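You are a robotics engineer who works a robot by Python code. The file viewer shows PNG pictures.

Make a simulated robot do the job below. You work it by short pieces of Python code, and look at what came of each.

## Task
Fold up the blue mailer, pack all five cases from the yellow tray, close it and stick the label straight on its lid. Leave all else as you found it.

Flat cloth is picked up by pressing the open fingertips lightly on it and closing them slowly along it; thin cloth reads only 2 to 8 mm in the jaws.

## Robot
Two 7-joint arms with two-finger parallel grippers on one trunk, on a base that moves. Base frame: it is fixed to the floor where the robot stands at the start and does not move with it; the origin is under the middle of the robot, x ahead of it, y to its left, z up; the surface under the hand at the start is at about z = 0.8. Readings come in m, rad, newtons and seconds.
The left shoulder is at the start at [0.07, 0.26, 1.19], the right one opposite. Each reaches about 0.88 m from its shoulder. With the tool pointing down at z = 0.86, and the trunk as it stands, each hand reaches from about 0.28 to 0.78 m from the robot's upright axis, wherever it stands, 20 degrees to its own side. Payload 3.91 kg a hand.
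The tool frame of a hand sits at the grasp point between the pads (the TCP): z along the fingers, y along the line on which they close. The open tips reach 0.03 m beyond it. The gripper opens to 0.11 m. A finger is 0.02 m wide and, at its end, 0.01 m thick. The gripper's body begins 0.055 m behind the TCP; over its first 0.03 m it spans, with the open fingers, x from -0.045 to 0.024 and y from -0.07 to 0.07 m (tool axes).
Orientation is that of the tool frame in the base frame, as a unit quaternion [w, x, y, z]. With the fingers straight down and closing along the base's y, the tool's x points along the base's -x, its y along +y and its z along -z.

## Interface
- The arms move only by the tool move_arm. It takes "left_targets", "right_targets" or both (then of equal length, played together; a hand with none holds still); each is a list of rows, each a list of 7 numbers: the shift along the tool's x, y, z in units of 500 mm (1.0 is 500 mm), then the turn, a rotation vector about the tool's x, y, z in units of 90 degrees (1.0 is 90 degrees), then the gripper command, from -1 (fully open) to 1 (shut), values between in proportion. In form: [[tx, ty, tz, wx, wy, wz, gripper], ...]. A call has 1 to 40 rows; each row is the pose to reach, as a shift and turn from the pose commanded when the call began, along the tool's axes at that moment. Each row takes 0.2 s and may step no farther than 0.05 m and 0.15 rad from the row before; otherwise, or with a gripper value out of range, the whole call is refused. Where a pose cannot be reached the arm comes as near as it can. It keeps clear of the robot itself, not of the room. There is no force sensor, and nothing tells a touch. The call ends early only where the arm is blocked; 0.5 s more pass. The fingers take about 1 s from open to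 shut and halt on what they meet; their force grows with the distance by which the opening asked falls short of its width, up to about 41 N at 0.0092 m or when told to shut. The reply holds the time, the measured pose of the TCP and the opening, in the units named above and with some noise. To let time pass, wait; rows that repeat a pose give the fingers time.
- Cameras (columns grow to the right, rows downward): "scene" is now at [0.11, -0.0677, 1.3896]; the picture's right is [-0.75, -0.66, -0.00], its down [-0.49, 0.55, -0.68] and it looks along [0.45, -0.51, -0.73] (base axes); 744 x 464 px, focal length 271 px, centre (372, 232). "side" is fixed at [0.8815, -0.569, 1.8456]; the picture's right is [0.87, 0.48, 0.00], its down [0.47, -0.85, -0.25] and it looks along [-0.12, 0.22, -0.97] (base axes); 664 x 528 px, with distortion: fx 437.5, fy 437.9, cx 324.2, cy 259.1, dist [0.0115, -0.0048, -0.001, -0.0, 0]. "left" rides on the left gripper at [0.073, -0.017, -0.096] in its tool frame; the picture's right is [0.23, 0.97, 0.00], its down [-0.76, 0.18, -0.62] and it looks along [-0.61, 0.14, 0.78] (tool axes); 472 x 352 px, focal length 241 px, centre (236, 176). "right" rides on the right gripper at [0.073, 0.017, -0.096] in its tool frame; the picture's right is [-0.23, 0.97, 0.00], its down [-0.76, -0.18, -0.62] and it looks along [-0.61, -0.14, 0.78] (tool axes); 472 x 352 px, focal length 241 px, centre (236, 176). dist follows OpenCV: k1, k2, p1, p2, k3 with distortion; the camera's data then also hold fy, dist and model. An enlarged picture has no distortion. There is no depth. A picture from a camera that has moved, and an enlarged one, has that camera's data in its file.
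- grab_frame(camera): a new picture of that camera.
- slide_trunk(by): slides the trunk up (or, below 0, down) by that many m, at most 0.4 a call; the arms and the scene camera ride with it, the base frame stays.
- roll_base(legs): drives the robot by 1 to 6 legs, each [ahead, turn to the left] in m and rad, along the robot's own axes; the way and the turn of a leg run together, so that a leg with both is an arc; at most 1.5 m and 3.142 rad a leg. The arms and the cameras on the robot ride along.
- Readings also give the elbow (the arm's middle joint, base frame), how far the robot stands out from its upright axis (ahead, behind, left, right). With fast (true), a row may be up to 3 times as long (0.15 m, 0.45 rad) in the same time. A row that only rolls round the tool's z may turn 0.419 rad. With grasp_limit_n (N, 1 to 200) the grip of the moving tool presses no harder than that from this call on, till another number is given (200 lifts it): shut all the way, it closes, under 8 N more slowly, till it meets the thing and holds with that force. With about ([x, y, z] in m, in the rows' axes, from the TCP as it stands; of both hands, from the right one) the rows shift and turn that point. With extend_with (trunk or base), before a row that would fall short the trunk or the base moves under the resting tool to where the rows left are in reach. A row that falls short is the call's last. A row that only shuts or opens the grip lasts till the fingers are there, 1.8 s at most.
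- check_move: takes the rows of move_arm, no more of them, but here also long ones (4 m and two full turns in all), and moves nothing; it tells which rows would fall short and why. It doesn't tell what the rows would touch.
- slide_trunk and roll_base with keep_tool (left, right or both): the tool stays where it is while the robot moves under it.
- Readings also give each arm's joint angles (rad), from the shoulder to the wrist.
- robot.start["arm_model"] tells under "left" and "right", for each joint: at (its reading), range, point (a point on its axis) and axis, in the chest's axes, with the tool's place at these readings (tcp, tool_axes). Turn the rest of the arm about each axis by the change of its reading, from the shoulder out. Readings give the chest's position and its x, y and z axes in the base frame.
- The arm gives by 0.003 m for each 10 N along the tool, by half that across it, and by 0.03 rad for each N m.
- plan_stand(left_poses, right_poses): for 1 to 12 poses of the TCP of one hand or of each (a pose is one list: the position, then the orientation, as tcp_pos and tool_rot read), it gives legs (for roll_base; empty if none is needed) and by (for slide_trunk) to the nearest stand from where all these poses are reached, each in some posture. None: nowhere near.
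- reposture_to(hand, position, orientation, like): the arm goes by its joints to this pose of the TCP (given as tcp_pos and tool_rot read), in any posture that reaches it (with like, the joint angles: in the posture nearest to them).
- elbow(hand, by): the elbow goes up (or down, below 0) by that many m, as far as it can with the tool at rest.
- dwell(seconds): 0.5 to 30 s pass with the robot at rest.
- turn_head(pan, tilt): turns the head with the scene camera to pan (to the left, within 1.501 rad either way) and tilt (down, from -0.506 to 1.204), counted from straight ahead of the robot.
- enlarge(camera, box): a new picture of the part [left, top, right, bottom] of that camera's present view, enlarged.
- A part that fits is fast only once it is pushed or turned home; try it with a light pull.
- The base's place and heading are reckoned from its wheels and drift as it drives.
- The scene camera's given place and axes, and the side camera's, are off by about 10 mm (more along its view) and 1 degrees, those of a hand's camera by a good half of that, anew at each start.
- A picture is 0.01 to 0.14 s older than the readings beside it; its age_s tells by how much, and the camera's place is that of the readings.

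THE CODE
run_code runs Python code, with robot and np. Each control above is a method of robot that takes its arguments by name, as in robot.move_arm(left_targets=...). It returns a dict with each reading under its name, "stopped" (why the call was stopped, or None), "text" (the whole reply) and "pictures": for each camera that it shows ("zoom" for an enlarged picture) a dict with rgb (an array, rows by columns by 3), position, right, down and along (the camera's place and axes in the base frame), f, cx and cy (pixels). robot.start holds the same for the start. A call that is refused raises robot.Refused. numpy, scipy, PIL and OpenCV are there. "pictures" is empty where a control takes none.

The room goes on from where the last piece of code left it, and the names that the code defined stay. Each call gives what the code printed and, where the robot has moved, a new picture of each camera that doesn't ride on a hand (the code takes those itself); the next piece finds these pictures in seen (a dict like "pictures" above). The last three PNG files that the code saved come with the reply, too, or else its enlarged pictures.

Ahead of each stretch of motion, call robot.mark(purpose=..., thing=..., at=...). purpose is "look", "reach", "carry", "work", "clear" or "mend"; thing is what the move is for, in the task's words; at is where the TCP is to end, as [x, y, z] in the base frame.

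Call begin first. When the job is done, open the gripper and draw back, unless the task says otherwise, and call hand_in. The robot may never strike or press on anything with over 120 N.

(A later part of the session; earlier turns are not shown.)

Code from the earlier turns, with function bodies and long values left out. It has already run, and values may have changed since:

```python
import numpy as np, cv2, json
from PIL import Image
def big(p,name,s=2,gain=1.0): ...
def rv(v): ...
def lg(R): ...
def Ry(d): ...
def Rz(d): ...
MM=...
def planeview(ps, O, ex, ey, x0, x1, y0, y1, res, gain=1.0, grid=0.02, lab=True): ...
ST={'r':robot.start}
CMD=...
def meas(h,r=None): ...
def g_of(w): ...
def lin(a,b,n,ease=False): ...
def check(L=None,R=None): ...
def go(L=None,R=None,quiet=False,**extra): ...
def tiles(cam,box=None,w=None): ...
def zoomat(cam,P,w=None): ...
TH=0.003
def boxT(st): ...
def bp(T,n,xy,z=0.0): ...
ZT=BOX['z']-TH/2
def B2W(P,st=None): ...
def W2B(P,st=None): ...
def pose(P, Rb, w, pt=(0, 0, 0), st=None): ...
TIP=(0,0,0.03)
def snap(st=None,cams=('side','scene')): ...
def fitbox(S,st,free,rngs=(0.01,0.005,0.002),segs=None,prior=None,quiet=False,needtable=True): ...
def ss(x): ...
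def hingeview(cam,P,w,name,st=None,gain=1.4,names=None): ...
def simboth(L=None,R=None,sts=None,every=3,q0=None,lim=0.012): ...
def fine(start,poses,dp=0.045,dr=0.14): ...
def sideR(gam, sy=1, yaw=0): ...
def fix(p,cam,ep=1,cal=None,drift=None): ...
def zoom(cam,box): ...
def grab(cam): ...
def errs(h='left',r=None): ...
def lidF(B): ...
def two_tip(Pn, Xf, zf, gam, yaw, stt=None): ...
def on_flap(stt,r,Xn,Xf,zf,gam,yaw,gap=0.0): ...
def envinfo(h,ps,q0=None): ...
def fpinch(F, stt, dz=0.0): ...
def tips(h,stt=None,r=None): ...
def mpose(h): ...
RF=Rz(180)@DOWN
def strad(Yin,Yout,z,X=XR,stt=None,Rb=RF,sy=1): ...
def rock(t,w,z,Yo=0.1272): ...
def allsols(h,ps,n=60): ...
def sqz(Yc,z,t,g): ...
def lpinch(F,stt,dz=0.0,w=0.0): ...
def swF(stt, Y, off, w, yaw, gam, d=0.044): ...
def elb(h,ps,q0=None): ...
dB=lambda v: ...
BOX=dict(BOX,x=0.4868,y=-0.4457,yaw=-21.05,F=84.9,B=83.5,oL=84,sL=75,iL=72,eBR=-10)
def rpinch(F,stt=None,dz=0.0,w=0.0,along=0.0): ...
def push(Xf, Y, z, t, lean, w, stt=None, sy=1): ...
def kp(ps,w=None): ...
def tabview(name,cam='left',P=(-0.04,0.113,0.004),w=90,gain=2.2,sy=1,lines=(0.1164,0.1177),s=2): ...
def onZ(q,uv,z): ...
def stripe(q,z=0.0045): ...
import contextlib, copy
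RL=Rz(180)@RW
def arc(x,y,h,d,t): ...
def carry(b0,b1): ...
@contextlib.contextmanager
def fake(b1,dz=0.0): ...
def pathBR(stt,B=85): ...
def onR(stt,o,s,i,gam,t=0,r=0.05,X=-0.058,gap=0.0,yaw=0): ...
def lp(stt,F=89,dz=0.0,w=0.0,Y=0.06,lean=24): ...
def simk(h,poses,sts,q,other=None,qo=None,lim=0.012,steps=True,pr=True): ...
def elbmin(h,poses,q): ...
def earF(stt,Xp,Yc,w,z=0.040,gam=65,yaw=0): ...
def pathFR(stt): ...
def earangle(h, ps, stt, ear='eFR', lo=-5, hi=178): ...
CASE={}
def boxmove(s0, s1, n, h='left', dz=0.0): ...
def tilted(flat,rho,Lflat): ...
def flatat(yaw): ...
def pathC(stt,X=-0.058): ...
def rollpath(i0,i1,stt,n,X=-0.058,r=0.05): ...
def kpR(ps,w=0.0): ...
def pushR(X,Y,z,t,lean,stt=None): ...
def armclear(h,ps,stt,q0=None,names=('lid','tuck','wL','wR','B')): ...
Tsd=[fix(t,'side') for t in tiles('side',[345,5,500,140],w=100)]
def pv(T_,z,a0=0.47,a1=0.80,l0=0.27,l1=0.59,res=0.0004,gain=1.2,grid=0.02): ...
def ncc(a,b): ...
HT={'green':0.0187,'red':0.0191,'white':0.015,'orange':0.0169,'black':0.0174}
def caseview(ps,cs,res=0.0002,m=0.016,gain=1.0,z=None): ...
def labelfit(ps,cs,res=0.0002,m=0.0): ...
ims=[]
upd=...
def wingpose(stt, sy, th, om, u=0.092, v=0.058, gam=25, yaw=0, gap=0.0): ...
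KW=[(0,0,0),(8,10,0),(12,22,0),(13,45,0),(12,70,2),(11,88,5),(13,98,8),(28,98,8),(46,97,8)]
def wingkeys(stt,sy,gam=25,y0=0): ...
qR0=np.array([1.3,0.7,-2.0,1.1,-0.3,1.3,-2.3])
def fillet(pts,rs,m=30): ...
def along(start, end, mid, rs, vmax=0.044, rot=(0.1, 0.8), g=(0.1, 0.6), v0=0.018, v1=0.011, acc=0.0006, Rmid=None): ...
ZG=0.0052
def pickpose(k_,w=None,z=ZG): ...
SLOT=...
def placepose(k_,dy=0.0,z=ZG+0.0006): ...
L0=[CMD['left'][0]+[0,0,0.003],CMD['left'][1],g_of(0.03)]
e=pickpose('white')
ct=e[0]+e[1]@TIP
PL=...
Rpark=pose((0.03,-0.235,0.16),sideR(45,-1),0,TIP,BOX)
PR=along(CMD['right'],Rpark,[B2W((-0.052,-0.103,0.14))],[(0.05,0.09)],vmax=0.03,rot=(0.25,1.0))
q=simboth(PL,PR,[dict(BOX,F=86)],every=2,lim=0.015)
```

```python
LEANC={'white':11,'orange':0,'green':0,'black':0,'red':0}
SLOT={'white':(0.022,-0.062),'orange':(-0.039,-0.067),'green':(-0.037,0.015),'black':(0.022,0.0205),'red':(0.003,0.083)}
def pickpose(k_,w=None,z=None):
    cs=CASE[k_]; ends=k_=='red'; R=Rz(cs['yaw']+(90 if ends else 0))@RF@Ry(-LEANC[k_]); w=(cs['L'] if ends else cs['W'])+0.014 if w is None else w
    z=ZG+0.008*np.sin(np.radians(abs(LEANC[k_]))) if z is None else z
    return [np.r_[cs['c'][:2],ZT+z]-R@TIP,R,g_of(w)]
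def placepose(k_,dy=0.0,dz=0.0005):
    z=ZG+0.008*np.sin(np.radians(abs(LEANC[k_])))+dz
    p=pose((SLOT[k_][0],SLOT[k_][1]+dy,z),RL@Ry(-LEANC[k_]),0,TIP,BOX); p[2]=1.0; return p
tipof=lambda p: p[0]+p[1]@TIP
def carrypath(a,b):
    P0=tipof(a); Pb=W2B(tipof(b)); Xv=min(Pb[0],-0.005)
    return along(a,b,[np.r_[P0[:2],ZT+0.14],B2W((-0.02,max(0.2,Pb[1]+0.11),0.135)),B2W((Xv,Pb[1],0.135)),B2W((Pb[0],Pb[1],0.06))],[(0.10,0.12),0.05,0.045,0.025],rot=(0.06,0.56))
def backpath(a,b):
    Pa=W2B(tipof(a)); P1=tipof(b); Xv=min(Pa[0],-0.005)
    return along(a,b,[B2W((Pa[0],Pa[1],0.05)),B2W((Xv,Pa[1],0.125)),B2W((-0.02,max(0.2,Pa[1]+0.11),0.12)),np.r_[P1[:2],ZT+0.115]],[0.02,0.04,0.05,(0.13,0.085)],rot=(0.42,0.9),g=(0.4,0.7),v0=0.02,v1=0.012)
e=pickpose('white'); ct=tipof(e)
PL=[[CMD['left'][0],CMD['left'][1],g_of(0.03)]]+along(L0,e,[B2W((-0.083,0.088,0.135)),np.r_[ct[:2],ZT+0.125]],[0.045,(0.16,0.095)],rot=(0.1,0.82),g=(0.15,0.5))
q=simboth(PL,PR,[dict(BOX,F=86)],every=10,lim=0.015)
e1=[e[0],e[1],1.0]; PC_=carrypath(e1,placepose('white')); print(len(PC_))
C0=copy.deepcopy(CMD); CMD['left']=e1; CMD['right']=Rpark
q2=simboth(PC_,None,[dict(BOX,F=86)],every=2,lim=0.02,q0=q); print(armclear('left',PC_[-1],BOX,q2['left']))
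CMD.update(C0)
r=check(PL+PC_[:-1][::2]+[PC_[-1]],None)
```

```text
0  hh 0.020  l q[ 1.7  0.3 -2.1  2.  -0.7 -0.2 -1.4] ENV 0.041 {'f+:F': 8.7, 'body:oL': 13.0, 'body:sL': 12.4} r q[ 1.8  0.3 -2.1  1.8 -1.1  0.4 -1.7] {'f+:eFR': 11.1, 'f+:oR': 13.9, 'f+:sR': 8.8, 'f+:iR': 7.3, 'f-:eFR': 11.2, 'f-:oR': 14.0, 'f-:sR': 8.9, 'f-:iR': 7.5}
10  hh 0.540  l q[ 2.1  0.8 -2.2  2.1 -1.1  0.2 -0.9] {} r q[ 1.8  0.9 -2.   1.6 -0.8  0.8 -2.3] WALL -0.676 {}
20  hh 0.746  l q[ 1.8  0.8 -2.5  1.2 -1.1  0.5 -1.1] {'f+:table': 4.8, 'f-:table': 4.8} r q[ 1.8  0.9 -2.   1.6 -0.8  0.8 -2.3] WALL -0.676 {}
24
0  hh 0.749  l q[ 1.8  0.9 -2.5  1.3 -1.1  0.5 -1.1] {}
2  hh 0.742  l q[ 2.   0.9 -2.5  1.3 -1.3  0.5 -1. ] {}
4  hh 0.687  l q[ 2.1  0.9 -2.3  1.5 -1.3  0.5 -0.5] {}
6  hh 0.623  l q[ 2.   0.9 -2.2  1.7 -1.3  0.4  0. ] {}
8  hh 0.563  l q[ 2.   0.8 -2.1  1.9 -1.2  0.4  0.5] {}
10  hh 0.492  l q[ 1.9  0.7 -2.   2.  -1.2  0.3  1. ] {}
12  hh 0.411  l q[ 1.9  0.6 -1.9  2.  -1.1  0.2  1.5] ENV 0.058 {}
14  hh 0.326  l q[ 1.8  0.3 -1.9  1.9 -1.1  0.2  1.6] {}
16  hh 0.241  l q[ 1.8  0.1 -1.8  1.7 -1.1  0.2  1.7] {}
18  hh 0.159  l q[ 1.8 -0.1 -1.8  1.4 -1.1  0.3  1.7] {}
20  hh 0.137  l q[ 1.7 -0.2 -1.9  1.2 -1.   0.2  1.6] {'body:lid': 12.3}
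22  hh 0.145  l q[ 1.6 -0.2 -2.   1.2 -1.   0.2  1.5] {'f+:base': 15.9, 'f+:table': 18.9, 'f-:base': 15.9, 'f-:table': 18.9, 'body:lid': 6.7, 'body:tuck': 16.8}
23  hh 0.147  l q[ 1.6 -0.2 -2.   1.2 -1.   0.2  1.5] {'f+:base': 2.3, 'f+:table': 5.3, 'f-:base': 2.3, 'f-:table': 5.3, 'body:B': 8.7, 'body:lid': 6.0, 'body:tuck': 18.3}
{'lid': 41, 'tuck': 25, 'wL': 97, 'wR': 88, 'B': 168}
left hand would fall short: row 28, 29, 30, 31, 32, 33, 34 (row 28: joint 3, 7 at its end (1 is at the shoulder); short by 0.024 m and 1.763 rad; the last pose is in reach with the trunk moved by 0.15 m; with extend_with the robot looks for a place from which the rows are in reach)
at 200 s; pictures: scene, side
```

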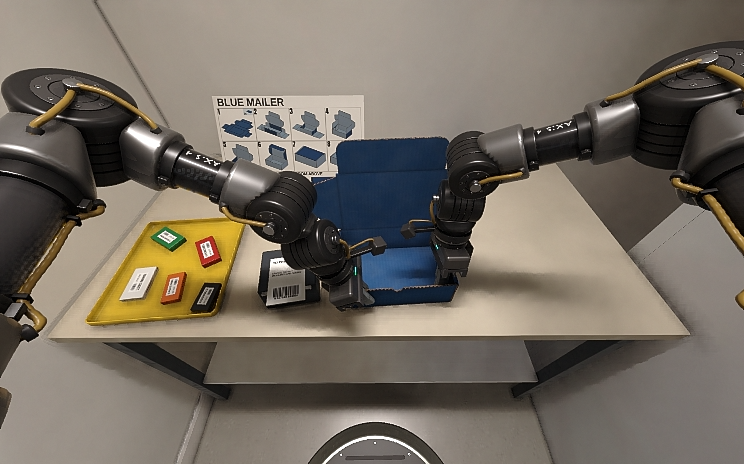

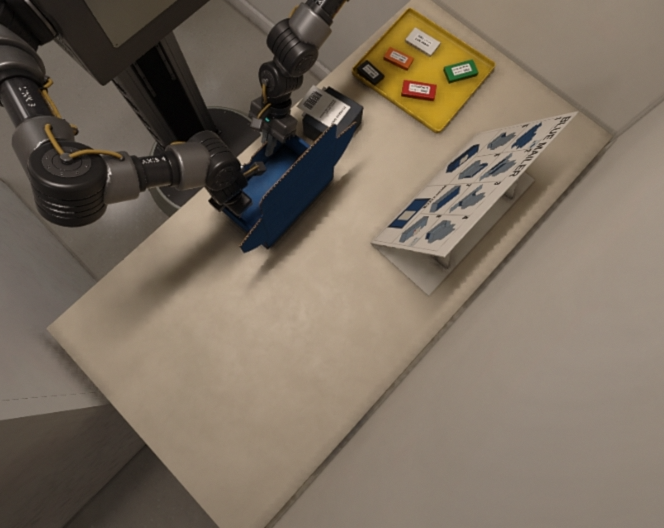

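```python
robot.mark(purpose='reach',thing='white case',at=[float(x) for x in e[0]])
go([PL[0]],None,quiet=True)
r=go(PL[1:],PR); print(errs('left'))
S=snap(); st=fitbox(S,dict(BOX,F=86),['x','y','yaw','F','B','lid'],needtable=False); BOX.update({k_:st[k_] for k_ in('x','y','yaw','F','B','lid')})
big(grab('left'),'c.png',2,1.1)
hingeview('scene',B2W((0,0,0.05),st),170,'a.png',st,1.5,['base'])
```

```text
t 205.6 stopped None chest [0.0823, -0.0714, 1.1838] out [0.61, 0.284, 0.62, 0.629]
left p [0.6918 0.347  0.8359] err mm [-3.3  0.8 -0.6] rot [-0.1  0.1  0.6] w 0.0637 q [ 1.74  0.89 -2.35  1.22 -1.18  0.4  -1.14] elbow(a,l,z) [0.419 0.493] 1.2072
right p [ 0.539  -0.4989  0.9823] err mm [-0.4 -1.3  0.8] rot [ 0.3 -0.2 -0. ] w 0.0 q [ 1.82  0.95 -2.02  1.58 -0.76  0.77 -2.31] elbow(a,l,z) [ 0.409 -0.599] 1.2355
[205.6   -3.4    0.17  -0.56  -0.14   0.03   0.59]
n {'F': 41, 'tuck': 60, 'eFL': 4, 'wL': 35, 'eBR': 4, 'eFR': 1, 'wR': 37, 'iR': 3, 'iL': 2} med mm 0.32 {'x': 0.561, 'y': -0.2397, 'yaw': -11.3426, 'F': 89.0365, 'B': 86.2812, 'lid': 0.8241}
at 206 s; pictures: scene, side, c.png, a.png
```

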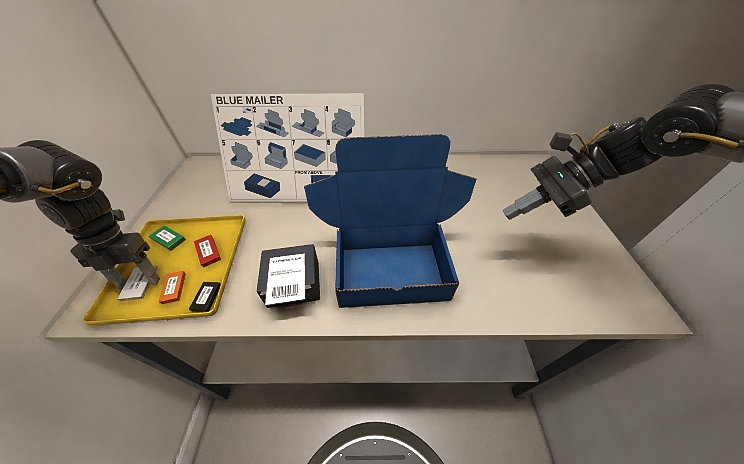

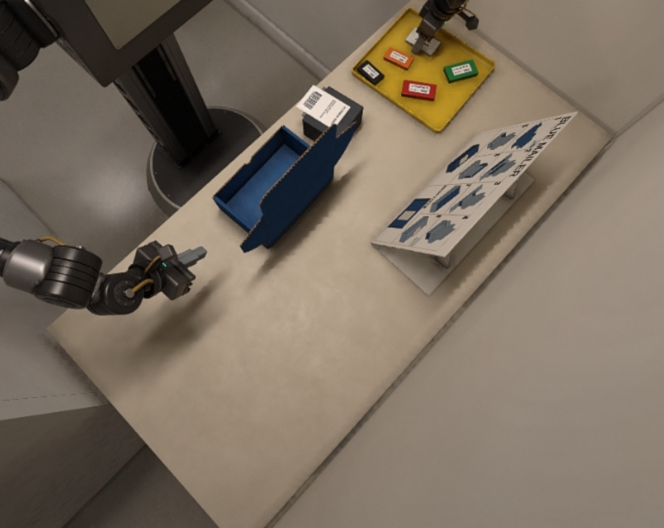

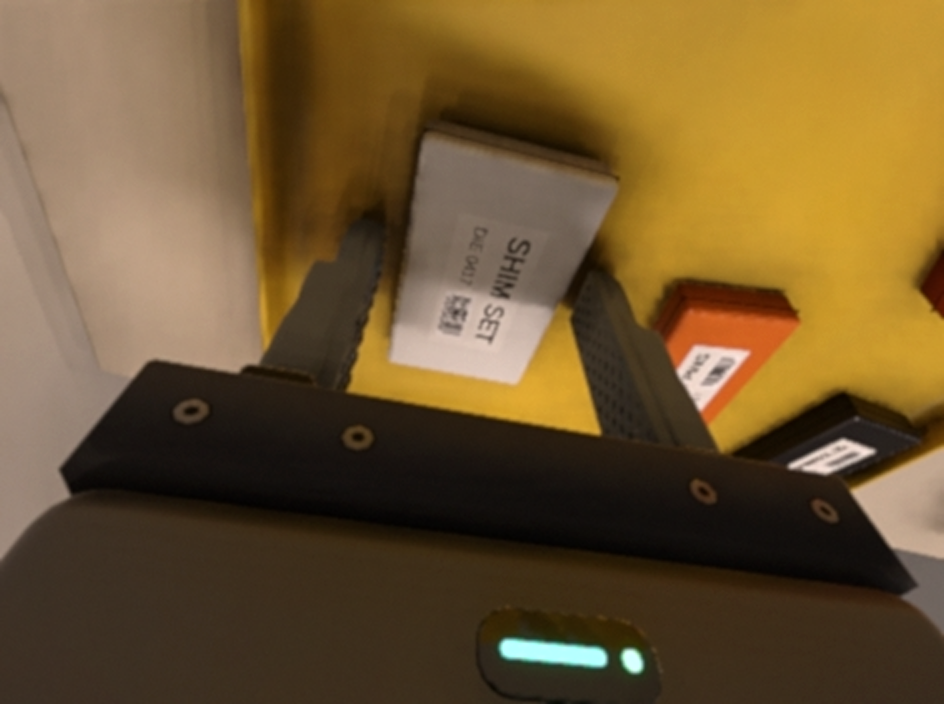

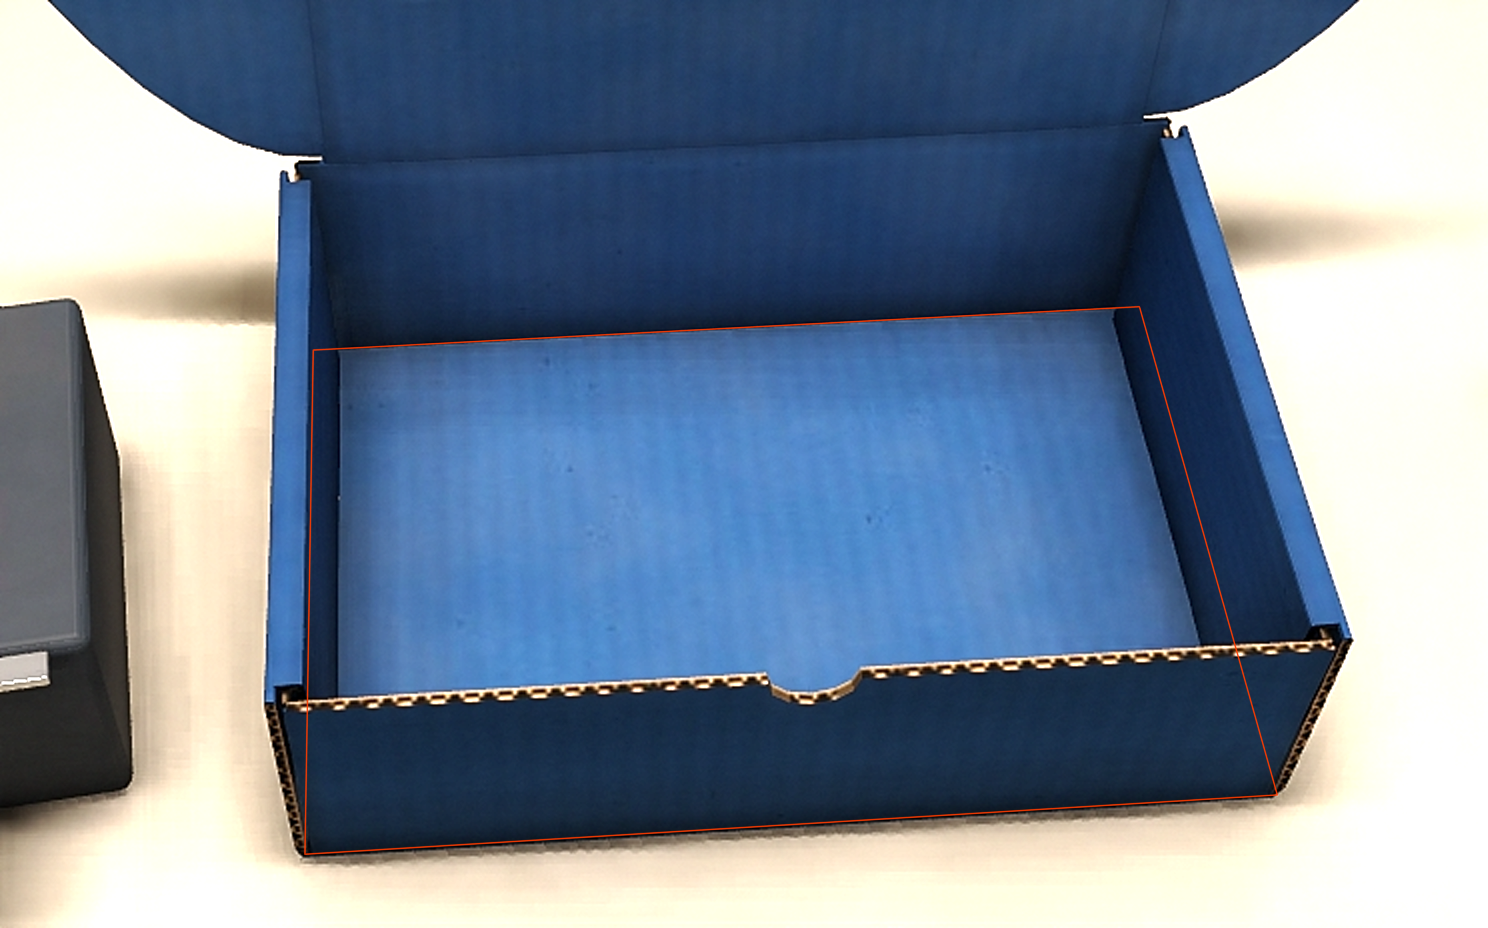

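```python
p,R=meas('left'); CMD['left'][1]=Rz(0.45)@CMD['left'][1]; CMD['left'][0]=np.r_[p[:2],CMD['left'][0][2]]
def grip(h='left'):
    r=go(*(([[CMD[h][0],CMD[h][1],1.0]],None) if h=='left' else (None,[[CMD[h][0],CMD[h][1],1.0]])),quiet=True); return r[h+'_gripper_width']
def inhand(k_,name='c.png'):
    cs=CASE[k_]; z=fix(zoom('left',[140,30,340,220]),'left'); p,R=meas('left'); c_=tipof([p,R]); ends=k_=='red'
    ex=R[:,0]*[1,1,0]; ex/=np.linalg.norm(ex); ey=np.cross([0,0,1],ex); a,b=(cs['W'],cs['L']) if ends else (cs['L'],cs['W'])
    im=planeview(z,np.r_[c_[:2],ZT+cs['h']],ex,ey,-0.06,0.06,-0.06,0.06,0.0002,1.5,0.01)
    cv2.rectangle(im,(int(300-b/2/0.0002),int(300-a/2/0.0002)),(int(300+b/2/0.0002),int(300+a/2/0.0002)),(0,255,255),1); Image.fromarray(im).save(name)
    return np.round((cs['c']-c_)@np.c_[ex,ey]*1e3,1)
print(grip(),errs('left'),inhand('white'))
PC_=carrypath(CMD['left'],placepose('white')); r=check(PC_,None)
```

```text
0.0489 [206.7   -0.16   0.27  -0.46  -0.11  -0.09   0.25] [ 3.5 -0.6]
every row is in reach
at 207 s; pictures: scene, side, c.png
```

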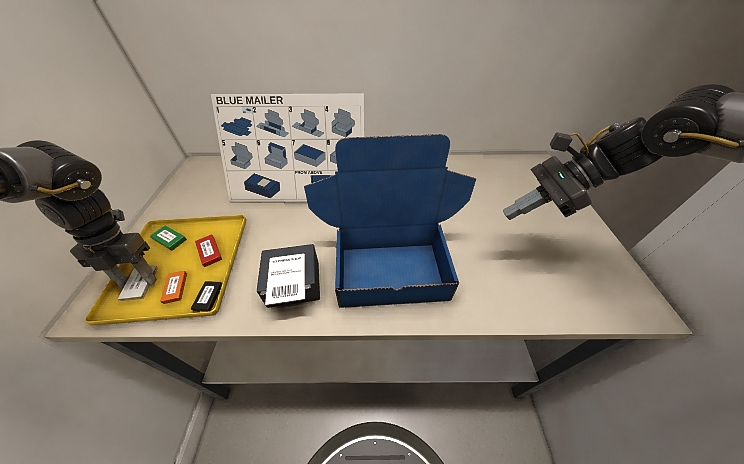

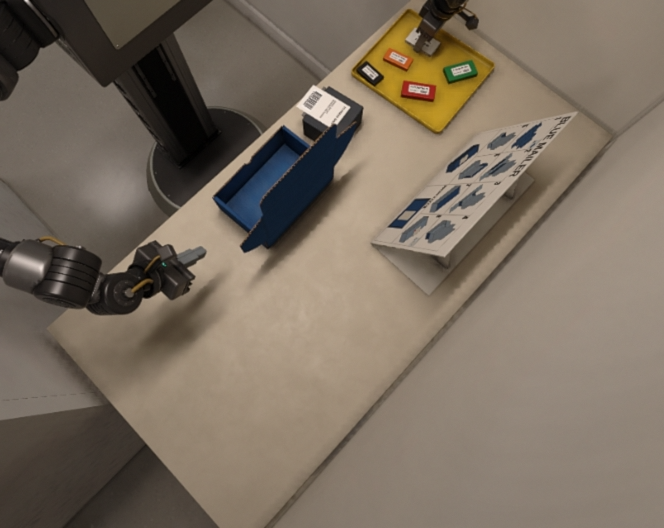

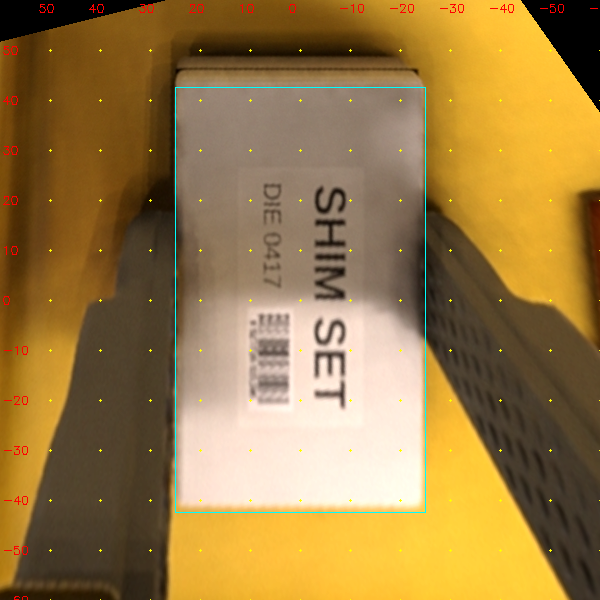

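```python
CMD['left'][0]=CMD['left'][0]+[0.0012,0,0]
pp=placepose('white',dy=-0.0007); PC_=carrypath(CMD['left'],pp)
robot.mark(purpose='carry',thing='white case',at=[float(x) for x in pp[0]])
r=go(PC_[:-1],None,quiet=True); print(errs('left'),r['left_gripper_width'],np.round(W2B(tipof(meas('left'))),4))
def floorview(name='c.png',z=0.003,gain=1.8):
    Ts=[fix(t,'left') for t in tiles('left',[0,0,472,250],w=240)]
    im=planeview(Ts,B2W((0,0,z)),dB((1,0,0)),dB((0,1,0)),-0.09,0.09,-0.13,0.13,0.00025,gain,0.01)
    cv2.rectangle(im,(int((0.13-0.1164)/0.00025),int((0.09-0.0798)/0.00025)),(int((0.13+0.1164)/0.00025),int((0.09+0.0798)/0.00025)),(255,80,0),1); Image.fromarray(im).save(name)
floorview()
hingeview('scene',B2W((0,0,0.05)),170,'a.png',BOX,1.5,['base'])
```

```text
[211.9   -2.92   0.84   1.65  -0.15  -0.22  -0.13] 0.0489 [ 0.0192 -0.0619  0.0225]
at 212 s; pictures: scene, side, c.png, a.png
```

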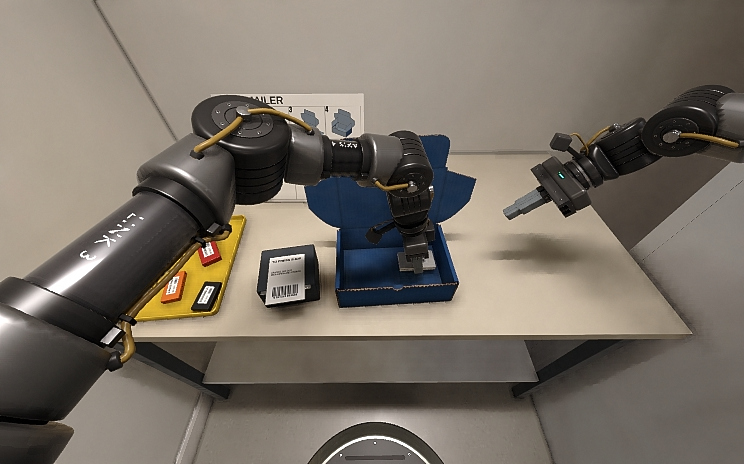

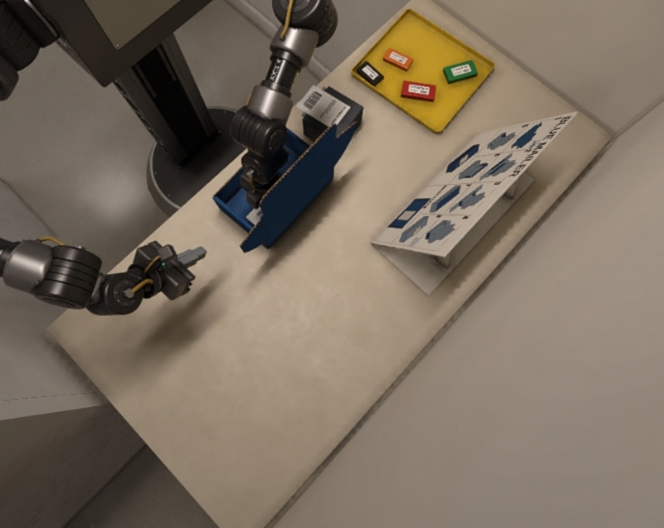

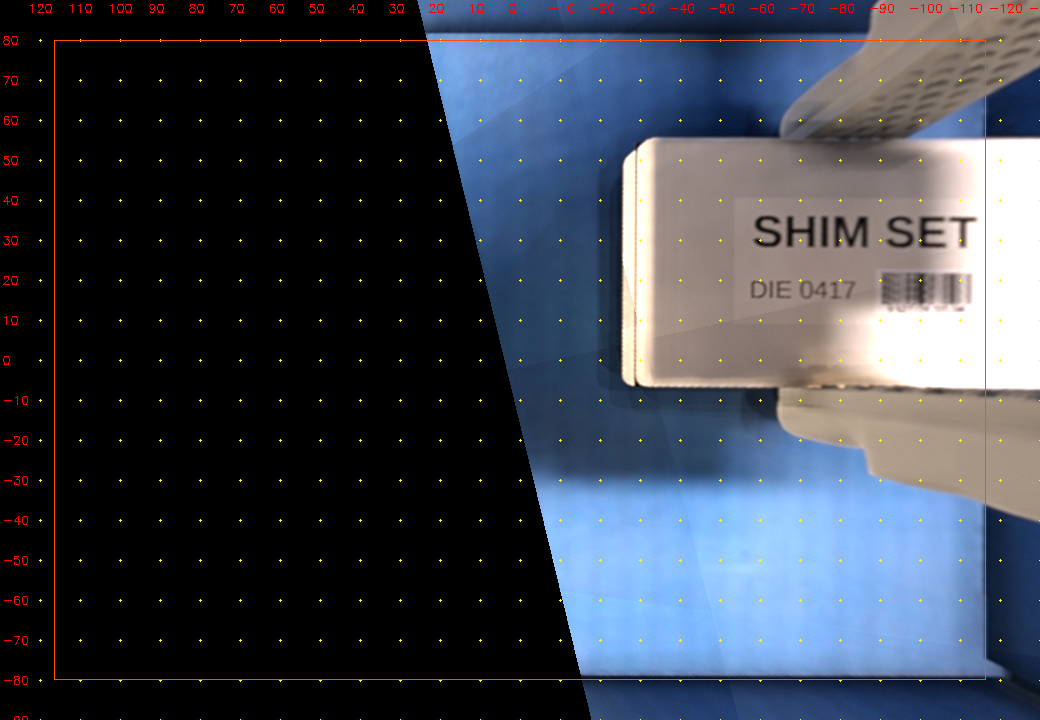

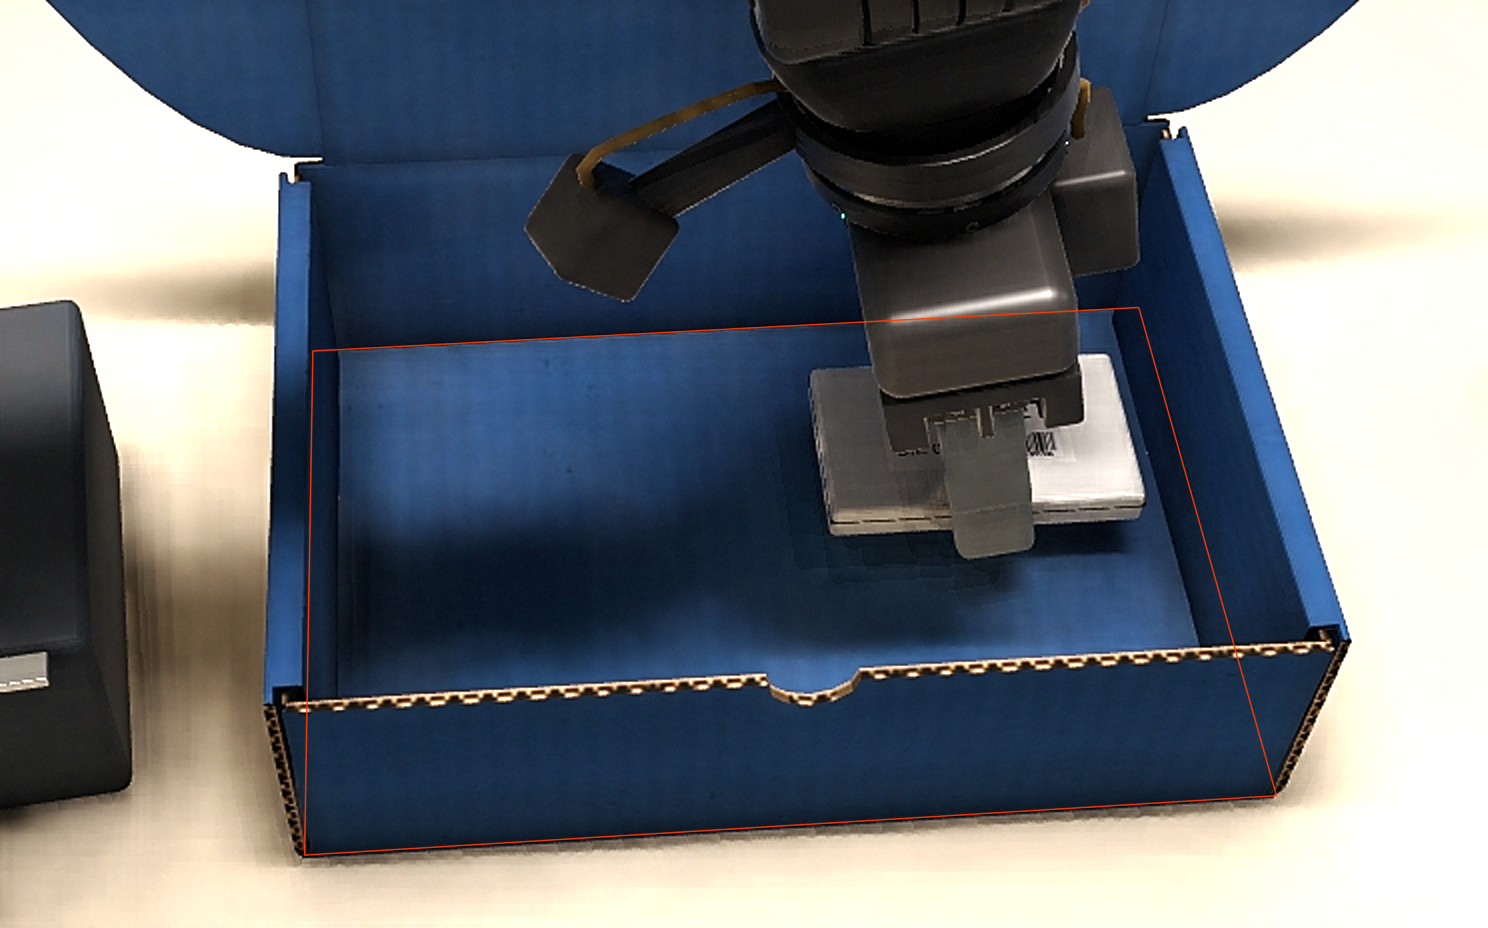

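```python
PO=dB((0.0038,-0.0006,-0.0015)); KO=np.array([-0.0016,0.0,0.0])
pp=placepose('white',dy=-0.0007); pp[0]=pp[0]+PO
def release_and_fetch(k_,pp,nxt,pre=None,e=None):
    w=(CASE[k_]['L'] if k_=='red' else CASE[k_]['W'])+0.005; op=[pp[0],pp[1],g_of(w)]
    r=go((pre or [])+[op],None,quiet=True); print('released',k_,errs('left'),r['left_gripper_width'])
    if r['stopped'] or nxt is None: return r
    if e is None: e=pickpose(nxt); e[0]=e[0]+KO
    robot.mark(purpose='reach',thing=nxt+' case',at=[float(x) for x in e[0]])
    r=go(backpath(CMD['left'],e),None,quiet=True); print('at',nxt,errs('left'),r['left_gripper_width'],r['stopped']); return r
def packed(name='a.png',z=0.017,gain=1.6):
    Tc=[fix(zoomat('scene',B2W((0,0,0.02)),130),'scene')]
    im=planeview(Tc,B2W((0,0,z)),dB((1,0,0)),dB((0,1,0)),-0.09,0.09,-0.13,0.13,0.00025,gain,0.01); Image.fromarray(im).save(name)
r=release_and_fetch('white',pp,'orange',lin(CMD['left'],pp,2))
if not r['stopped']: print(grip(),errs('left'),inhand('orange'))
packed(z=0.015)
```

```text
released white [212.7   -2.99  -0.36   2.04  -0.24  -0.16  -0.23] 0.055
at orange [217.6   -1.82   0.64  -2.18  -0.13   0.09  -0.1 ] 0.0516 None
0.0368 [218.7   -1.62   0.68  -2.38  -0.13   0.09  -0.1 ] [ 3.1 -0.9]
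at 219 s; pictures: scene, side, c.png, a.png
```

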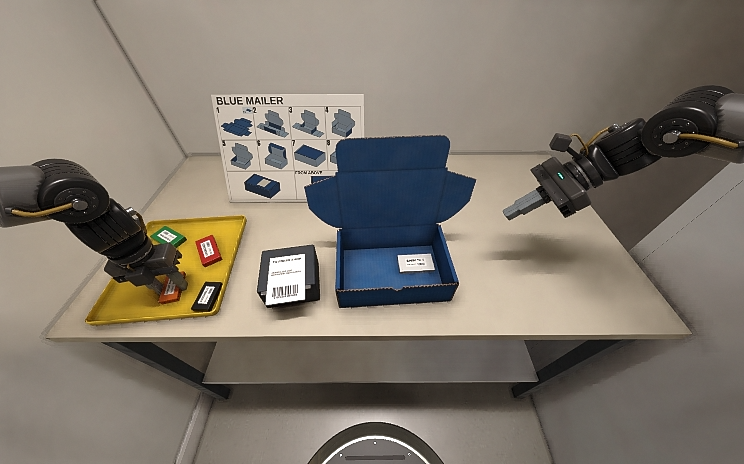

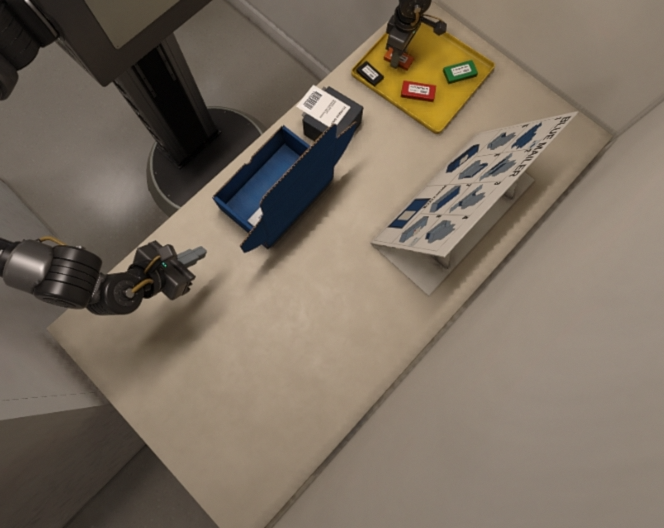

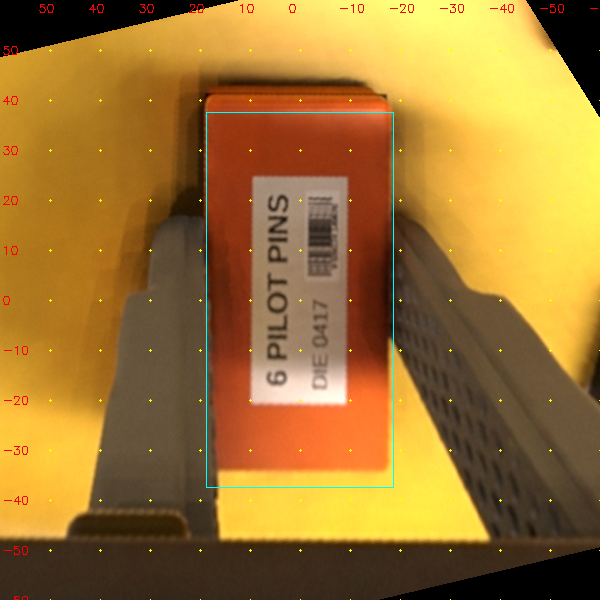

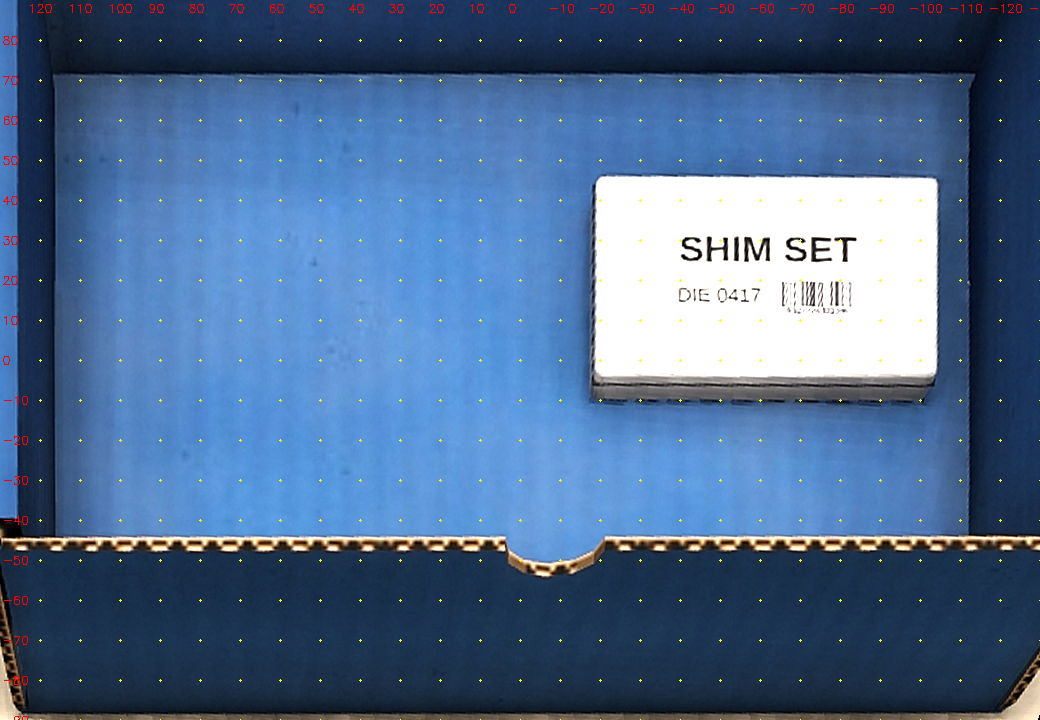

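```python
pp=placepose('orange',dy=-0.0022,dz=-0.0005); pp[0]=pp[0]+PO
cs=CASE['black']; WD=0.056; Rk=Rz(cs['yaw'])@RF
def onblack(dx,dy,z): return [np.r_[cs['c'][:2],ZT+z]+Rz(cs['yaw'])@np.array([dx,dy,0])-Rk@np.array([0,WD/2+0.005,0.03])+[-0.0005,0,0],Rk,g_of(WD)]
e=onblack(0,0.002,cs['h']-0.0015)
robot.mark(purpose='carry',thing='orange case',at=[float(x) for x in pp[0]])
r=go(carrypath(CMD['left'],pp),None,quiet=True); print(errs('left'),r['left_gripper_width'],np.round(W2B(tipof(meas('left'))),4),r['stopped'])
if not r['stopped']: r=release_and_fetch('orange',pp,'black',None,e)
packed(z=0.017); big(grab('left'),'c.png',2,1.3)
```

```text
[223.5   -1.33  -0.45   1.02  -0.16  -0.02  -0.01] 0.0368 [-0.0365 -0.0703  0.0042] None
released orange [224.3   -1.47  -0.78   1.02  -0.16  -0.02  -0.01] 0.0417
at black [229.4   -1.21   1.83   1.72  -0.46  -0.02  -0.19] 0.056 None
at 229 s; pictures: scene, side, a.png, c.png
```

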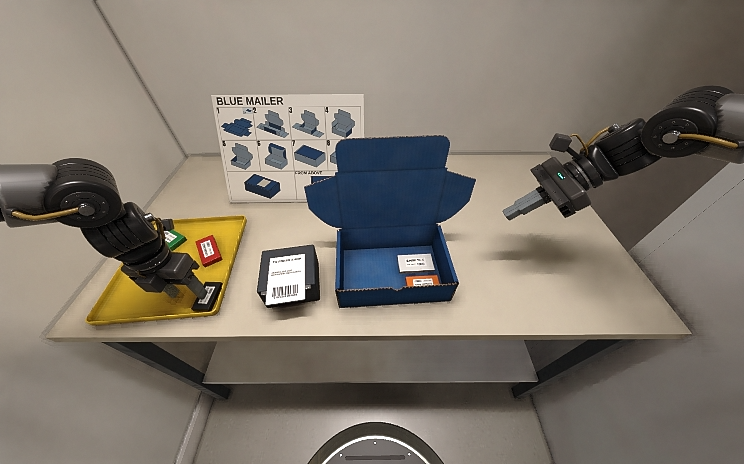

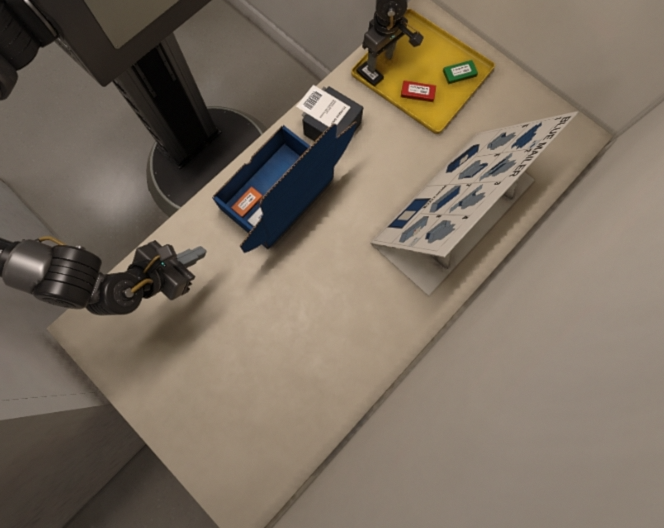

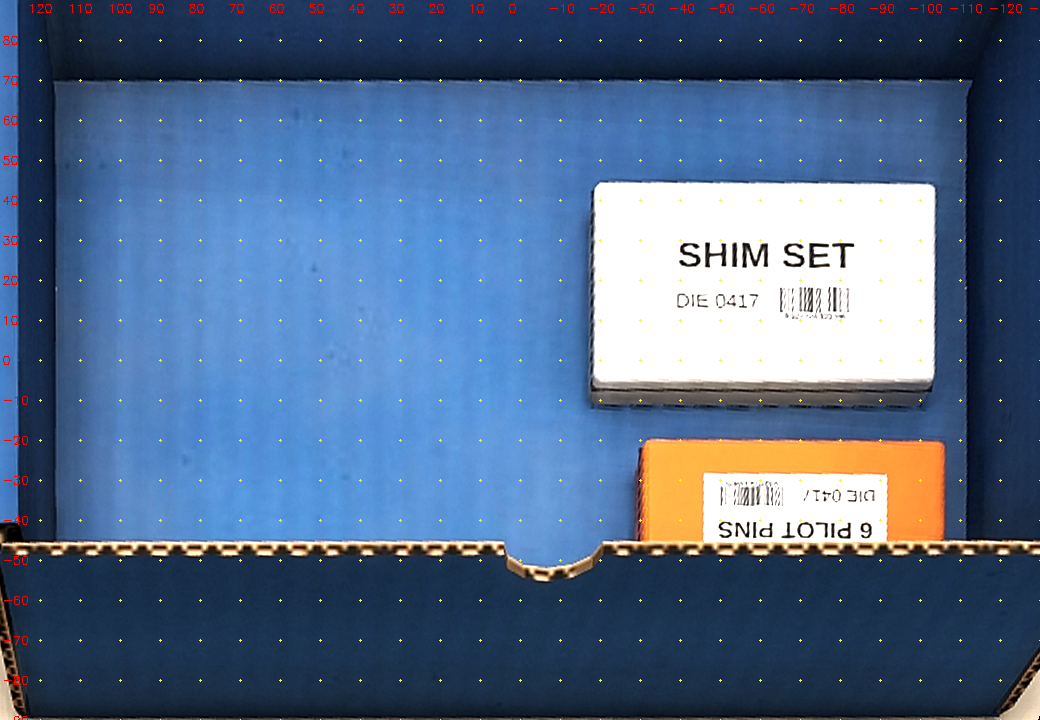

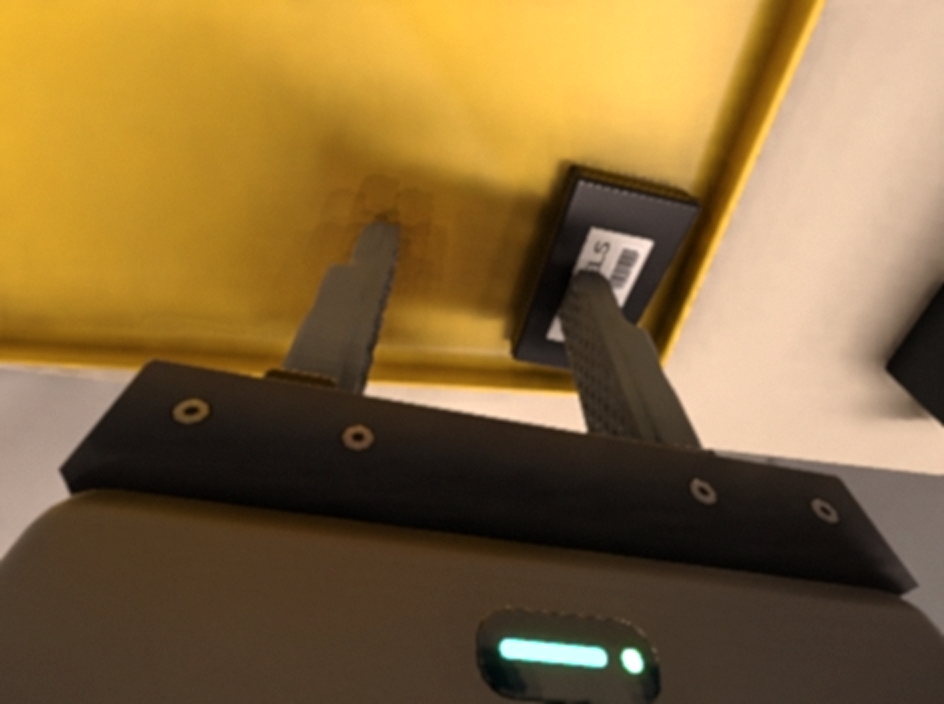

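```python
e2=onblack(0.004,0.002+0.016,cs['h']-0.002)
robot.mark(purpose='work',thing='black case',at=[float(x) for x in e2[0]])
r=go(lin(CMD['left'],e2,3,True),None,quiet=True); print(errs('left'))
z=fix(zoom('left',[200,30,400,200]),'left'); p,R=meas('left')
ex=Rz(cs['yaw'])[:,0]; ey=Rz(cs['yaw'])[:,1]
im=planeview(z,np.r_[cs['c'][:2],ZT+cs['h']],ex,ey,-0.06,0.06,-0.05,0.07,0.0002,1.6,0.01); Image.fromarray(im).save('c.png')
z=fix(zoomat('side',cs['c'],64),'side'); im=planeview(z,np.r_[cs['c'][:2],ZT+cs['h']],ex,ey,-0.06,0.06,-0.05,0.07,0.0002,1.6,0.01); Image.fromarray(im).save('b.png')
```

```text
[230.2   -0.87  -1.92   1.72  -0.92  -0.04  -0.19]
at 230 s; pictures: scene, side, c.png, b.png
```

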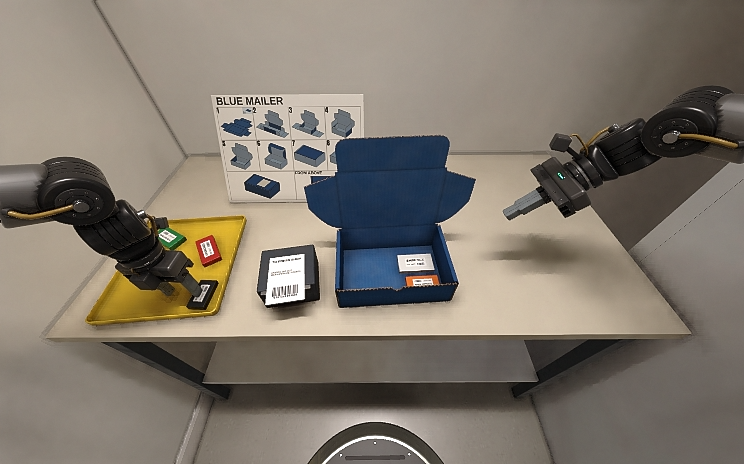

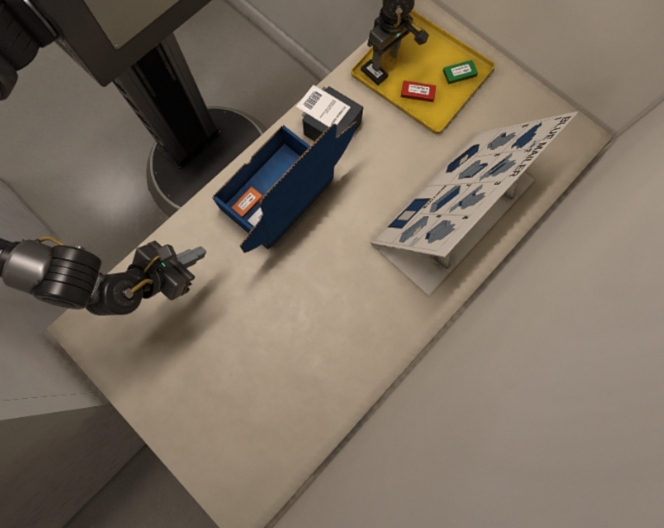

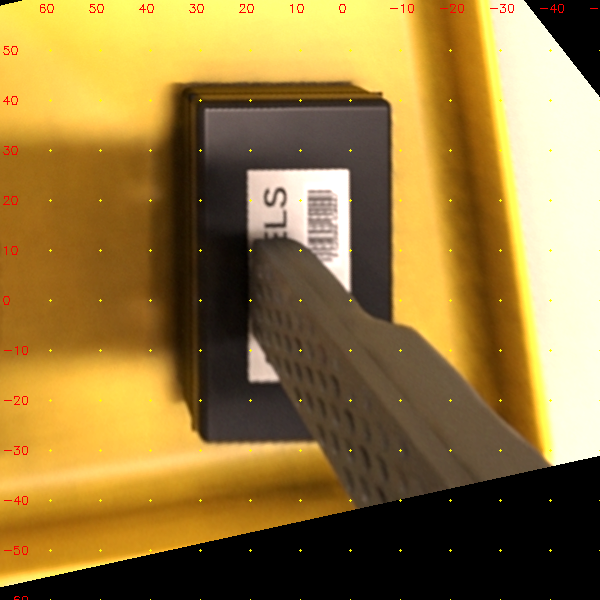

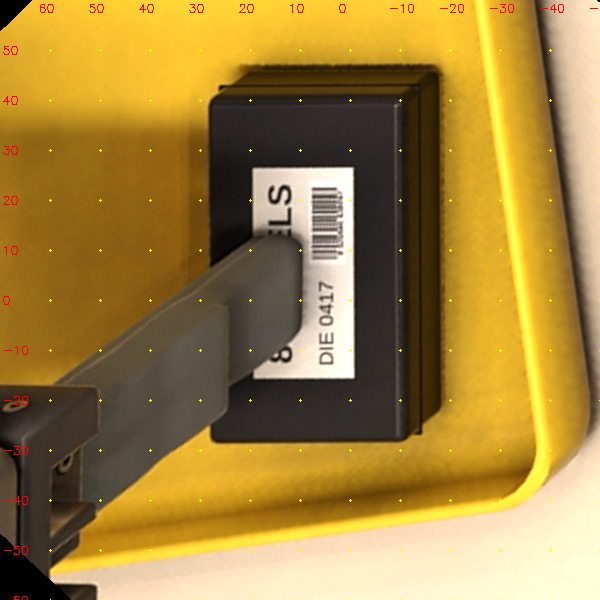

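```python
cs['c']=cs['c']+Rz(cs['yaw'])@np.array([0.0052,0.0097,0])
e=pickpose('black',w=0.049); P1=tipof(e); P0=tipof(CMD['left'])
mk=lambda P,w:[np.array(P)-e[1]@TIP,e[1],g_of(w)]
path=[mk(np.r_[P0[:2]+(P1-P0)[:2]*0.03,ZT+0.023],0.054),mk(np.r_[P0[:2]+(P1-P0)[:2]*0.55,ZT+0.027],0.049),mk(np.r_[P0[:2]+(P1-P0)[:2]*0.97,ZT+0.025],0.049),mk(np.r_[P1[:2],ZT+0.016],0.049),e]
robot.mark(purpose='reach',thing='black case',at=[float(x) for x in e[0]])
r=go(path,None,quiet=True); print(errs('left'),r['left_gripper_width'])
if errs('left')[3]<3.5: print(grip(),errs('left'),inhand('black'))
```

```text
[231.6   -1.87   0.43  -1.68  -0.46  -0.02  -0.3 ] 0.0489
0.0394 [232.7   -3.24   1.18  -1.48  -0.46  -0.02  -0.3 ] [ 3.3 -0.5]
at 233 s; pictures: scene, side, c.png
```

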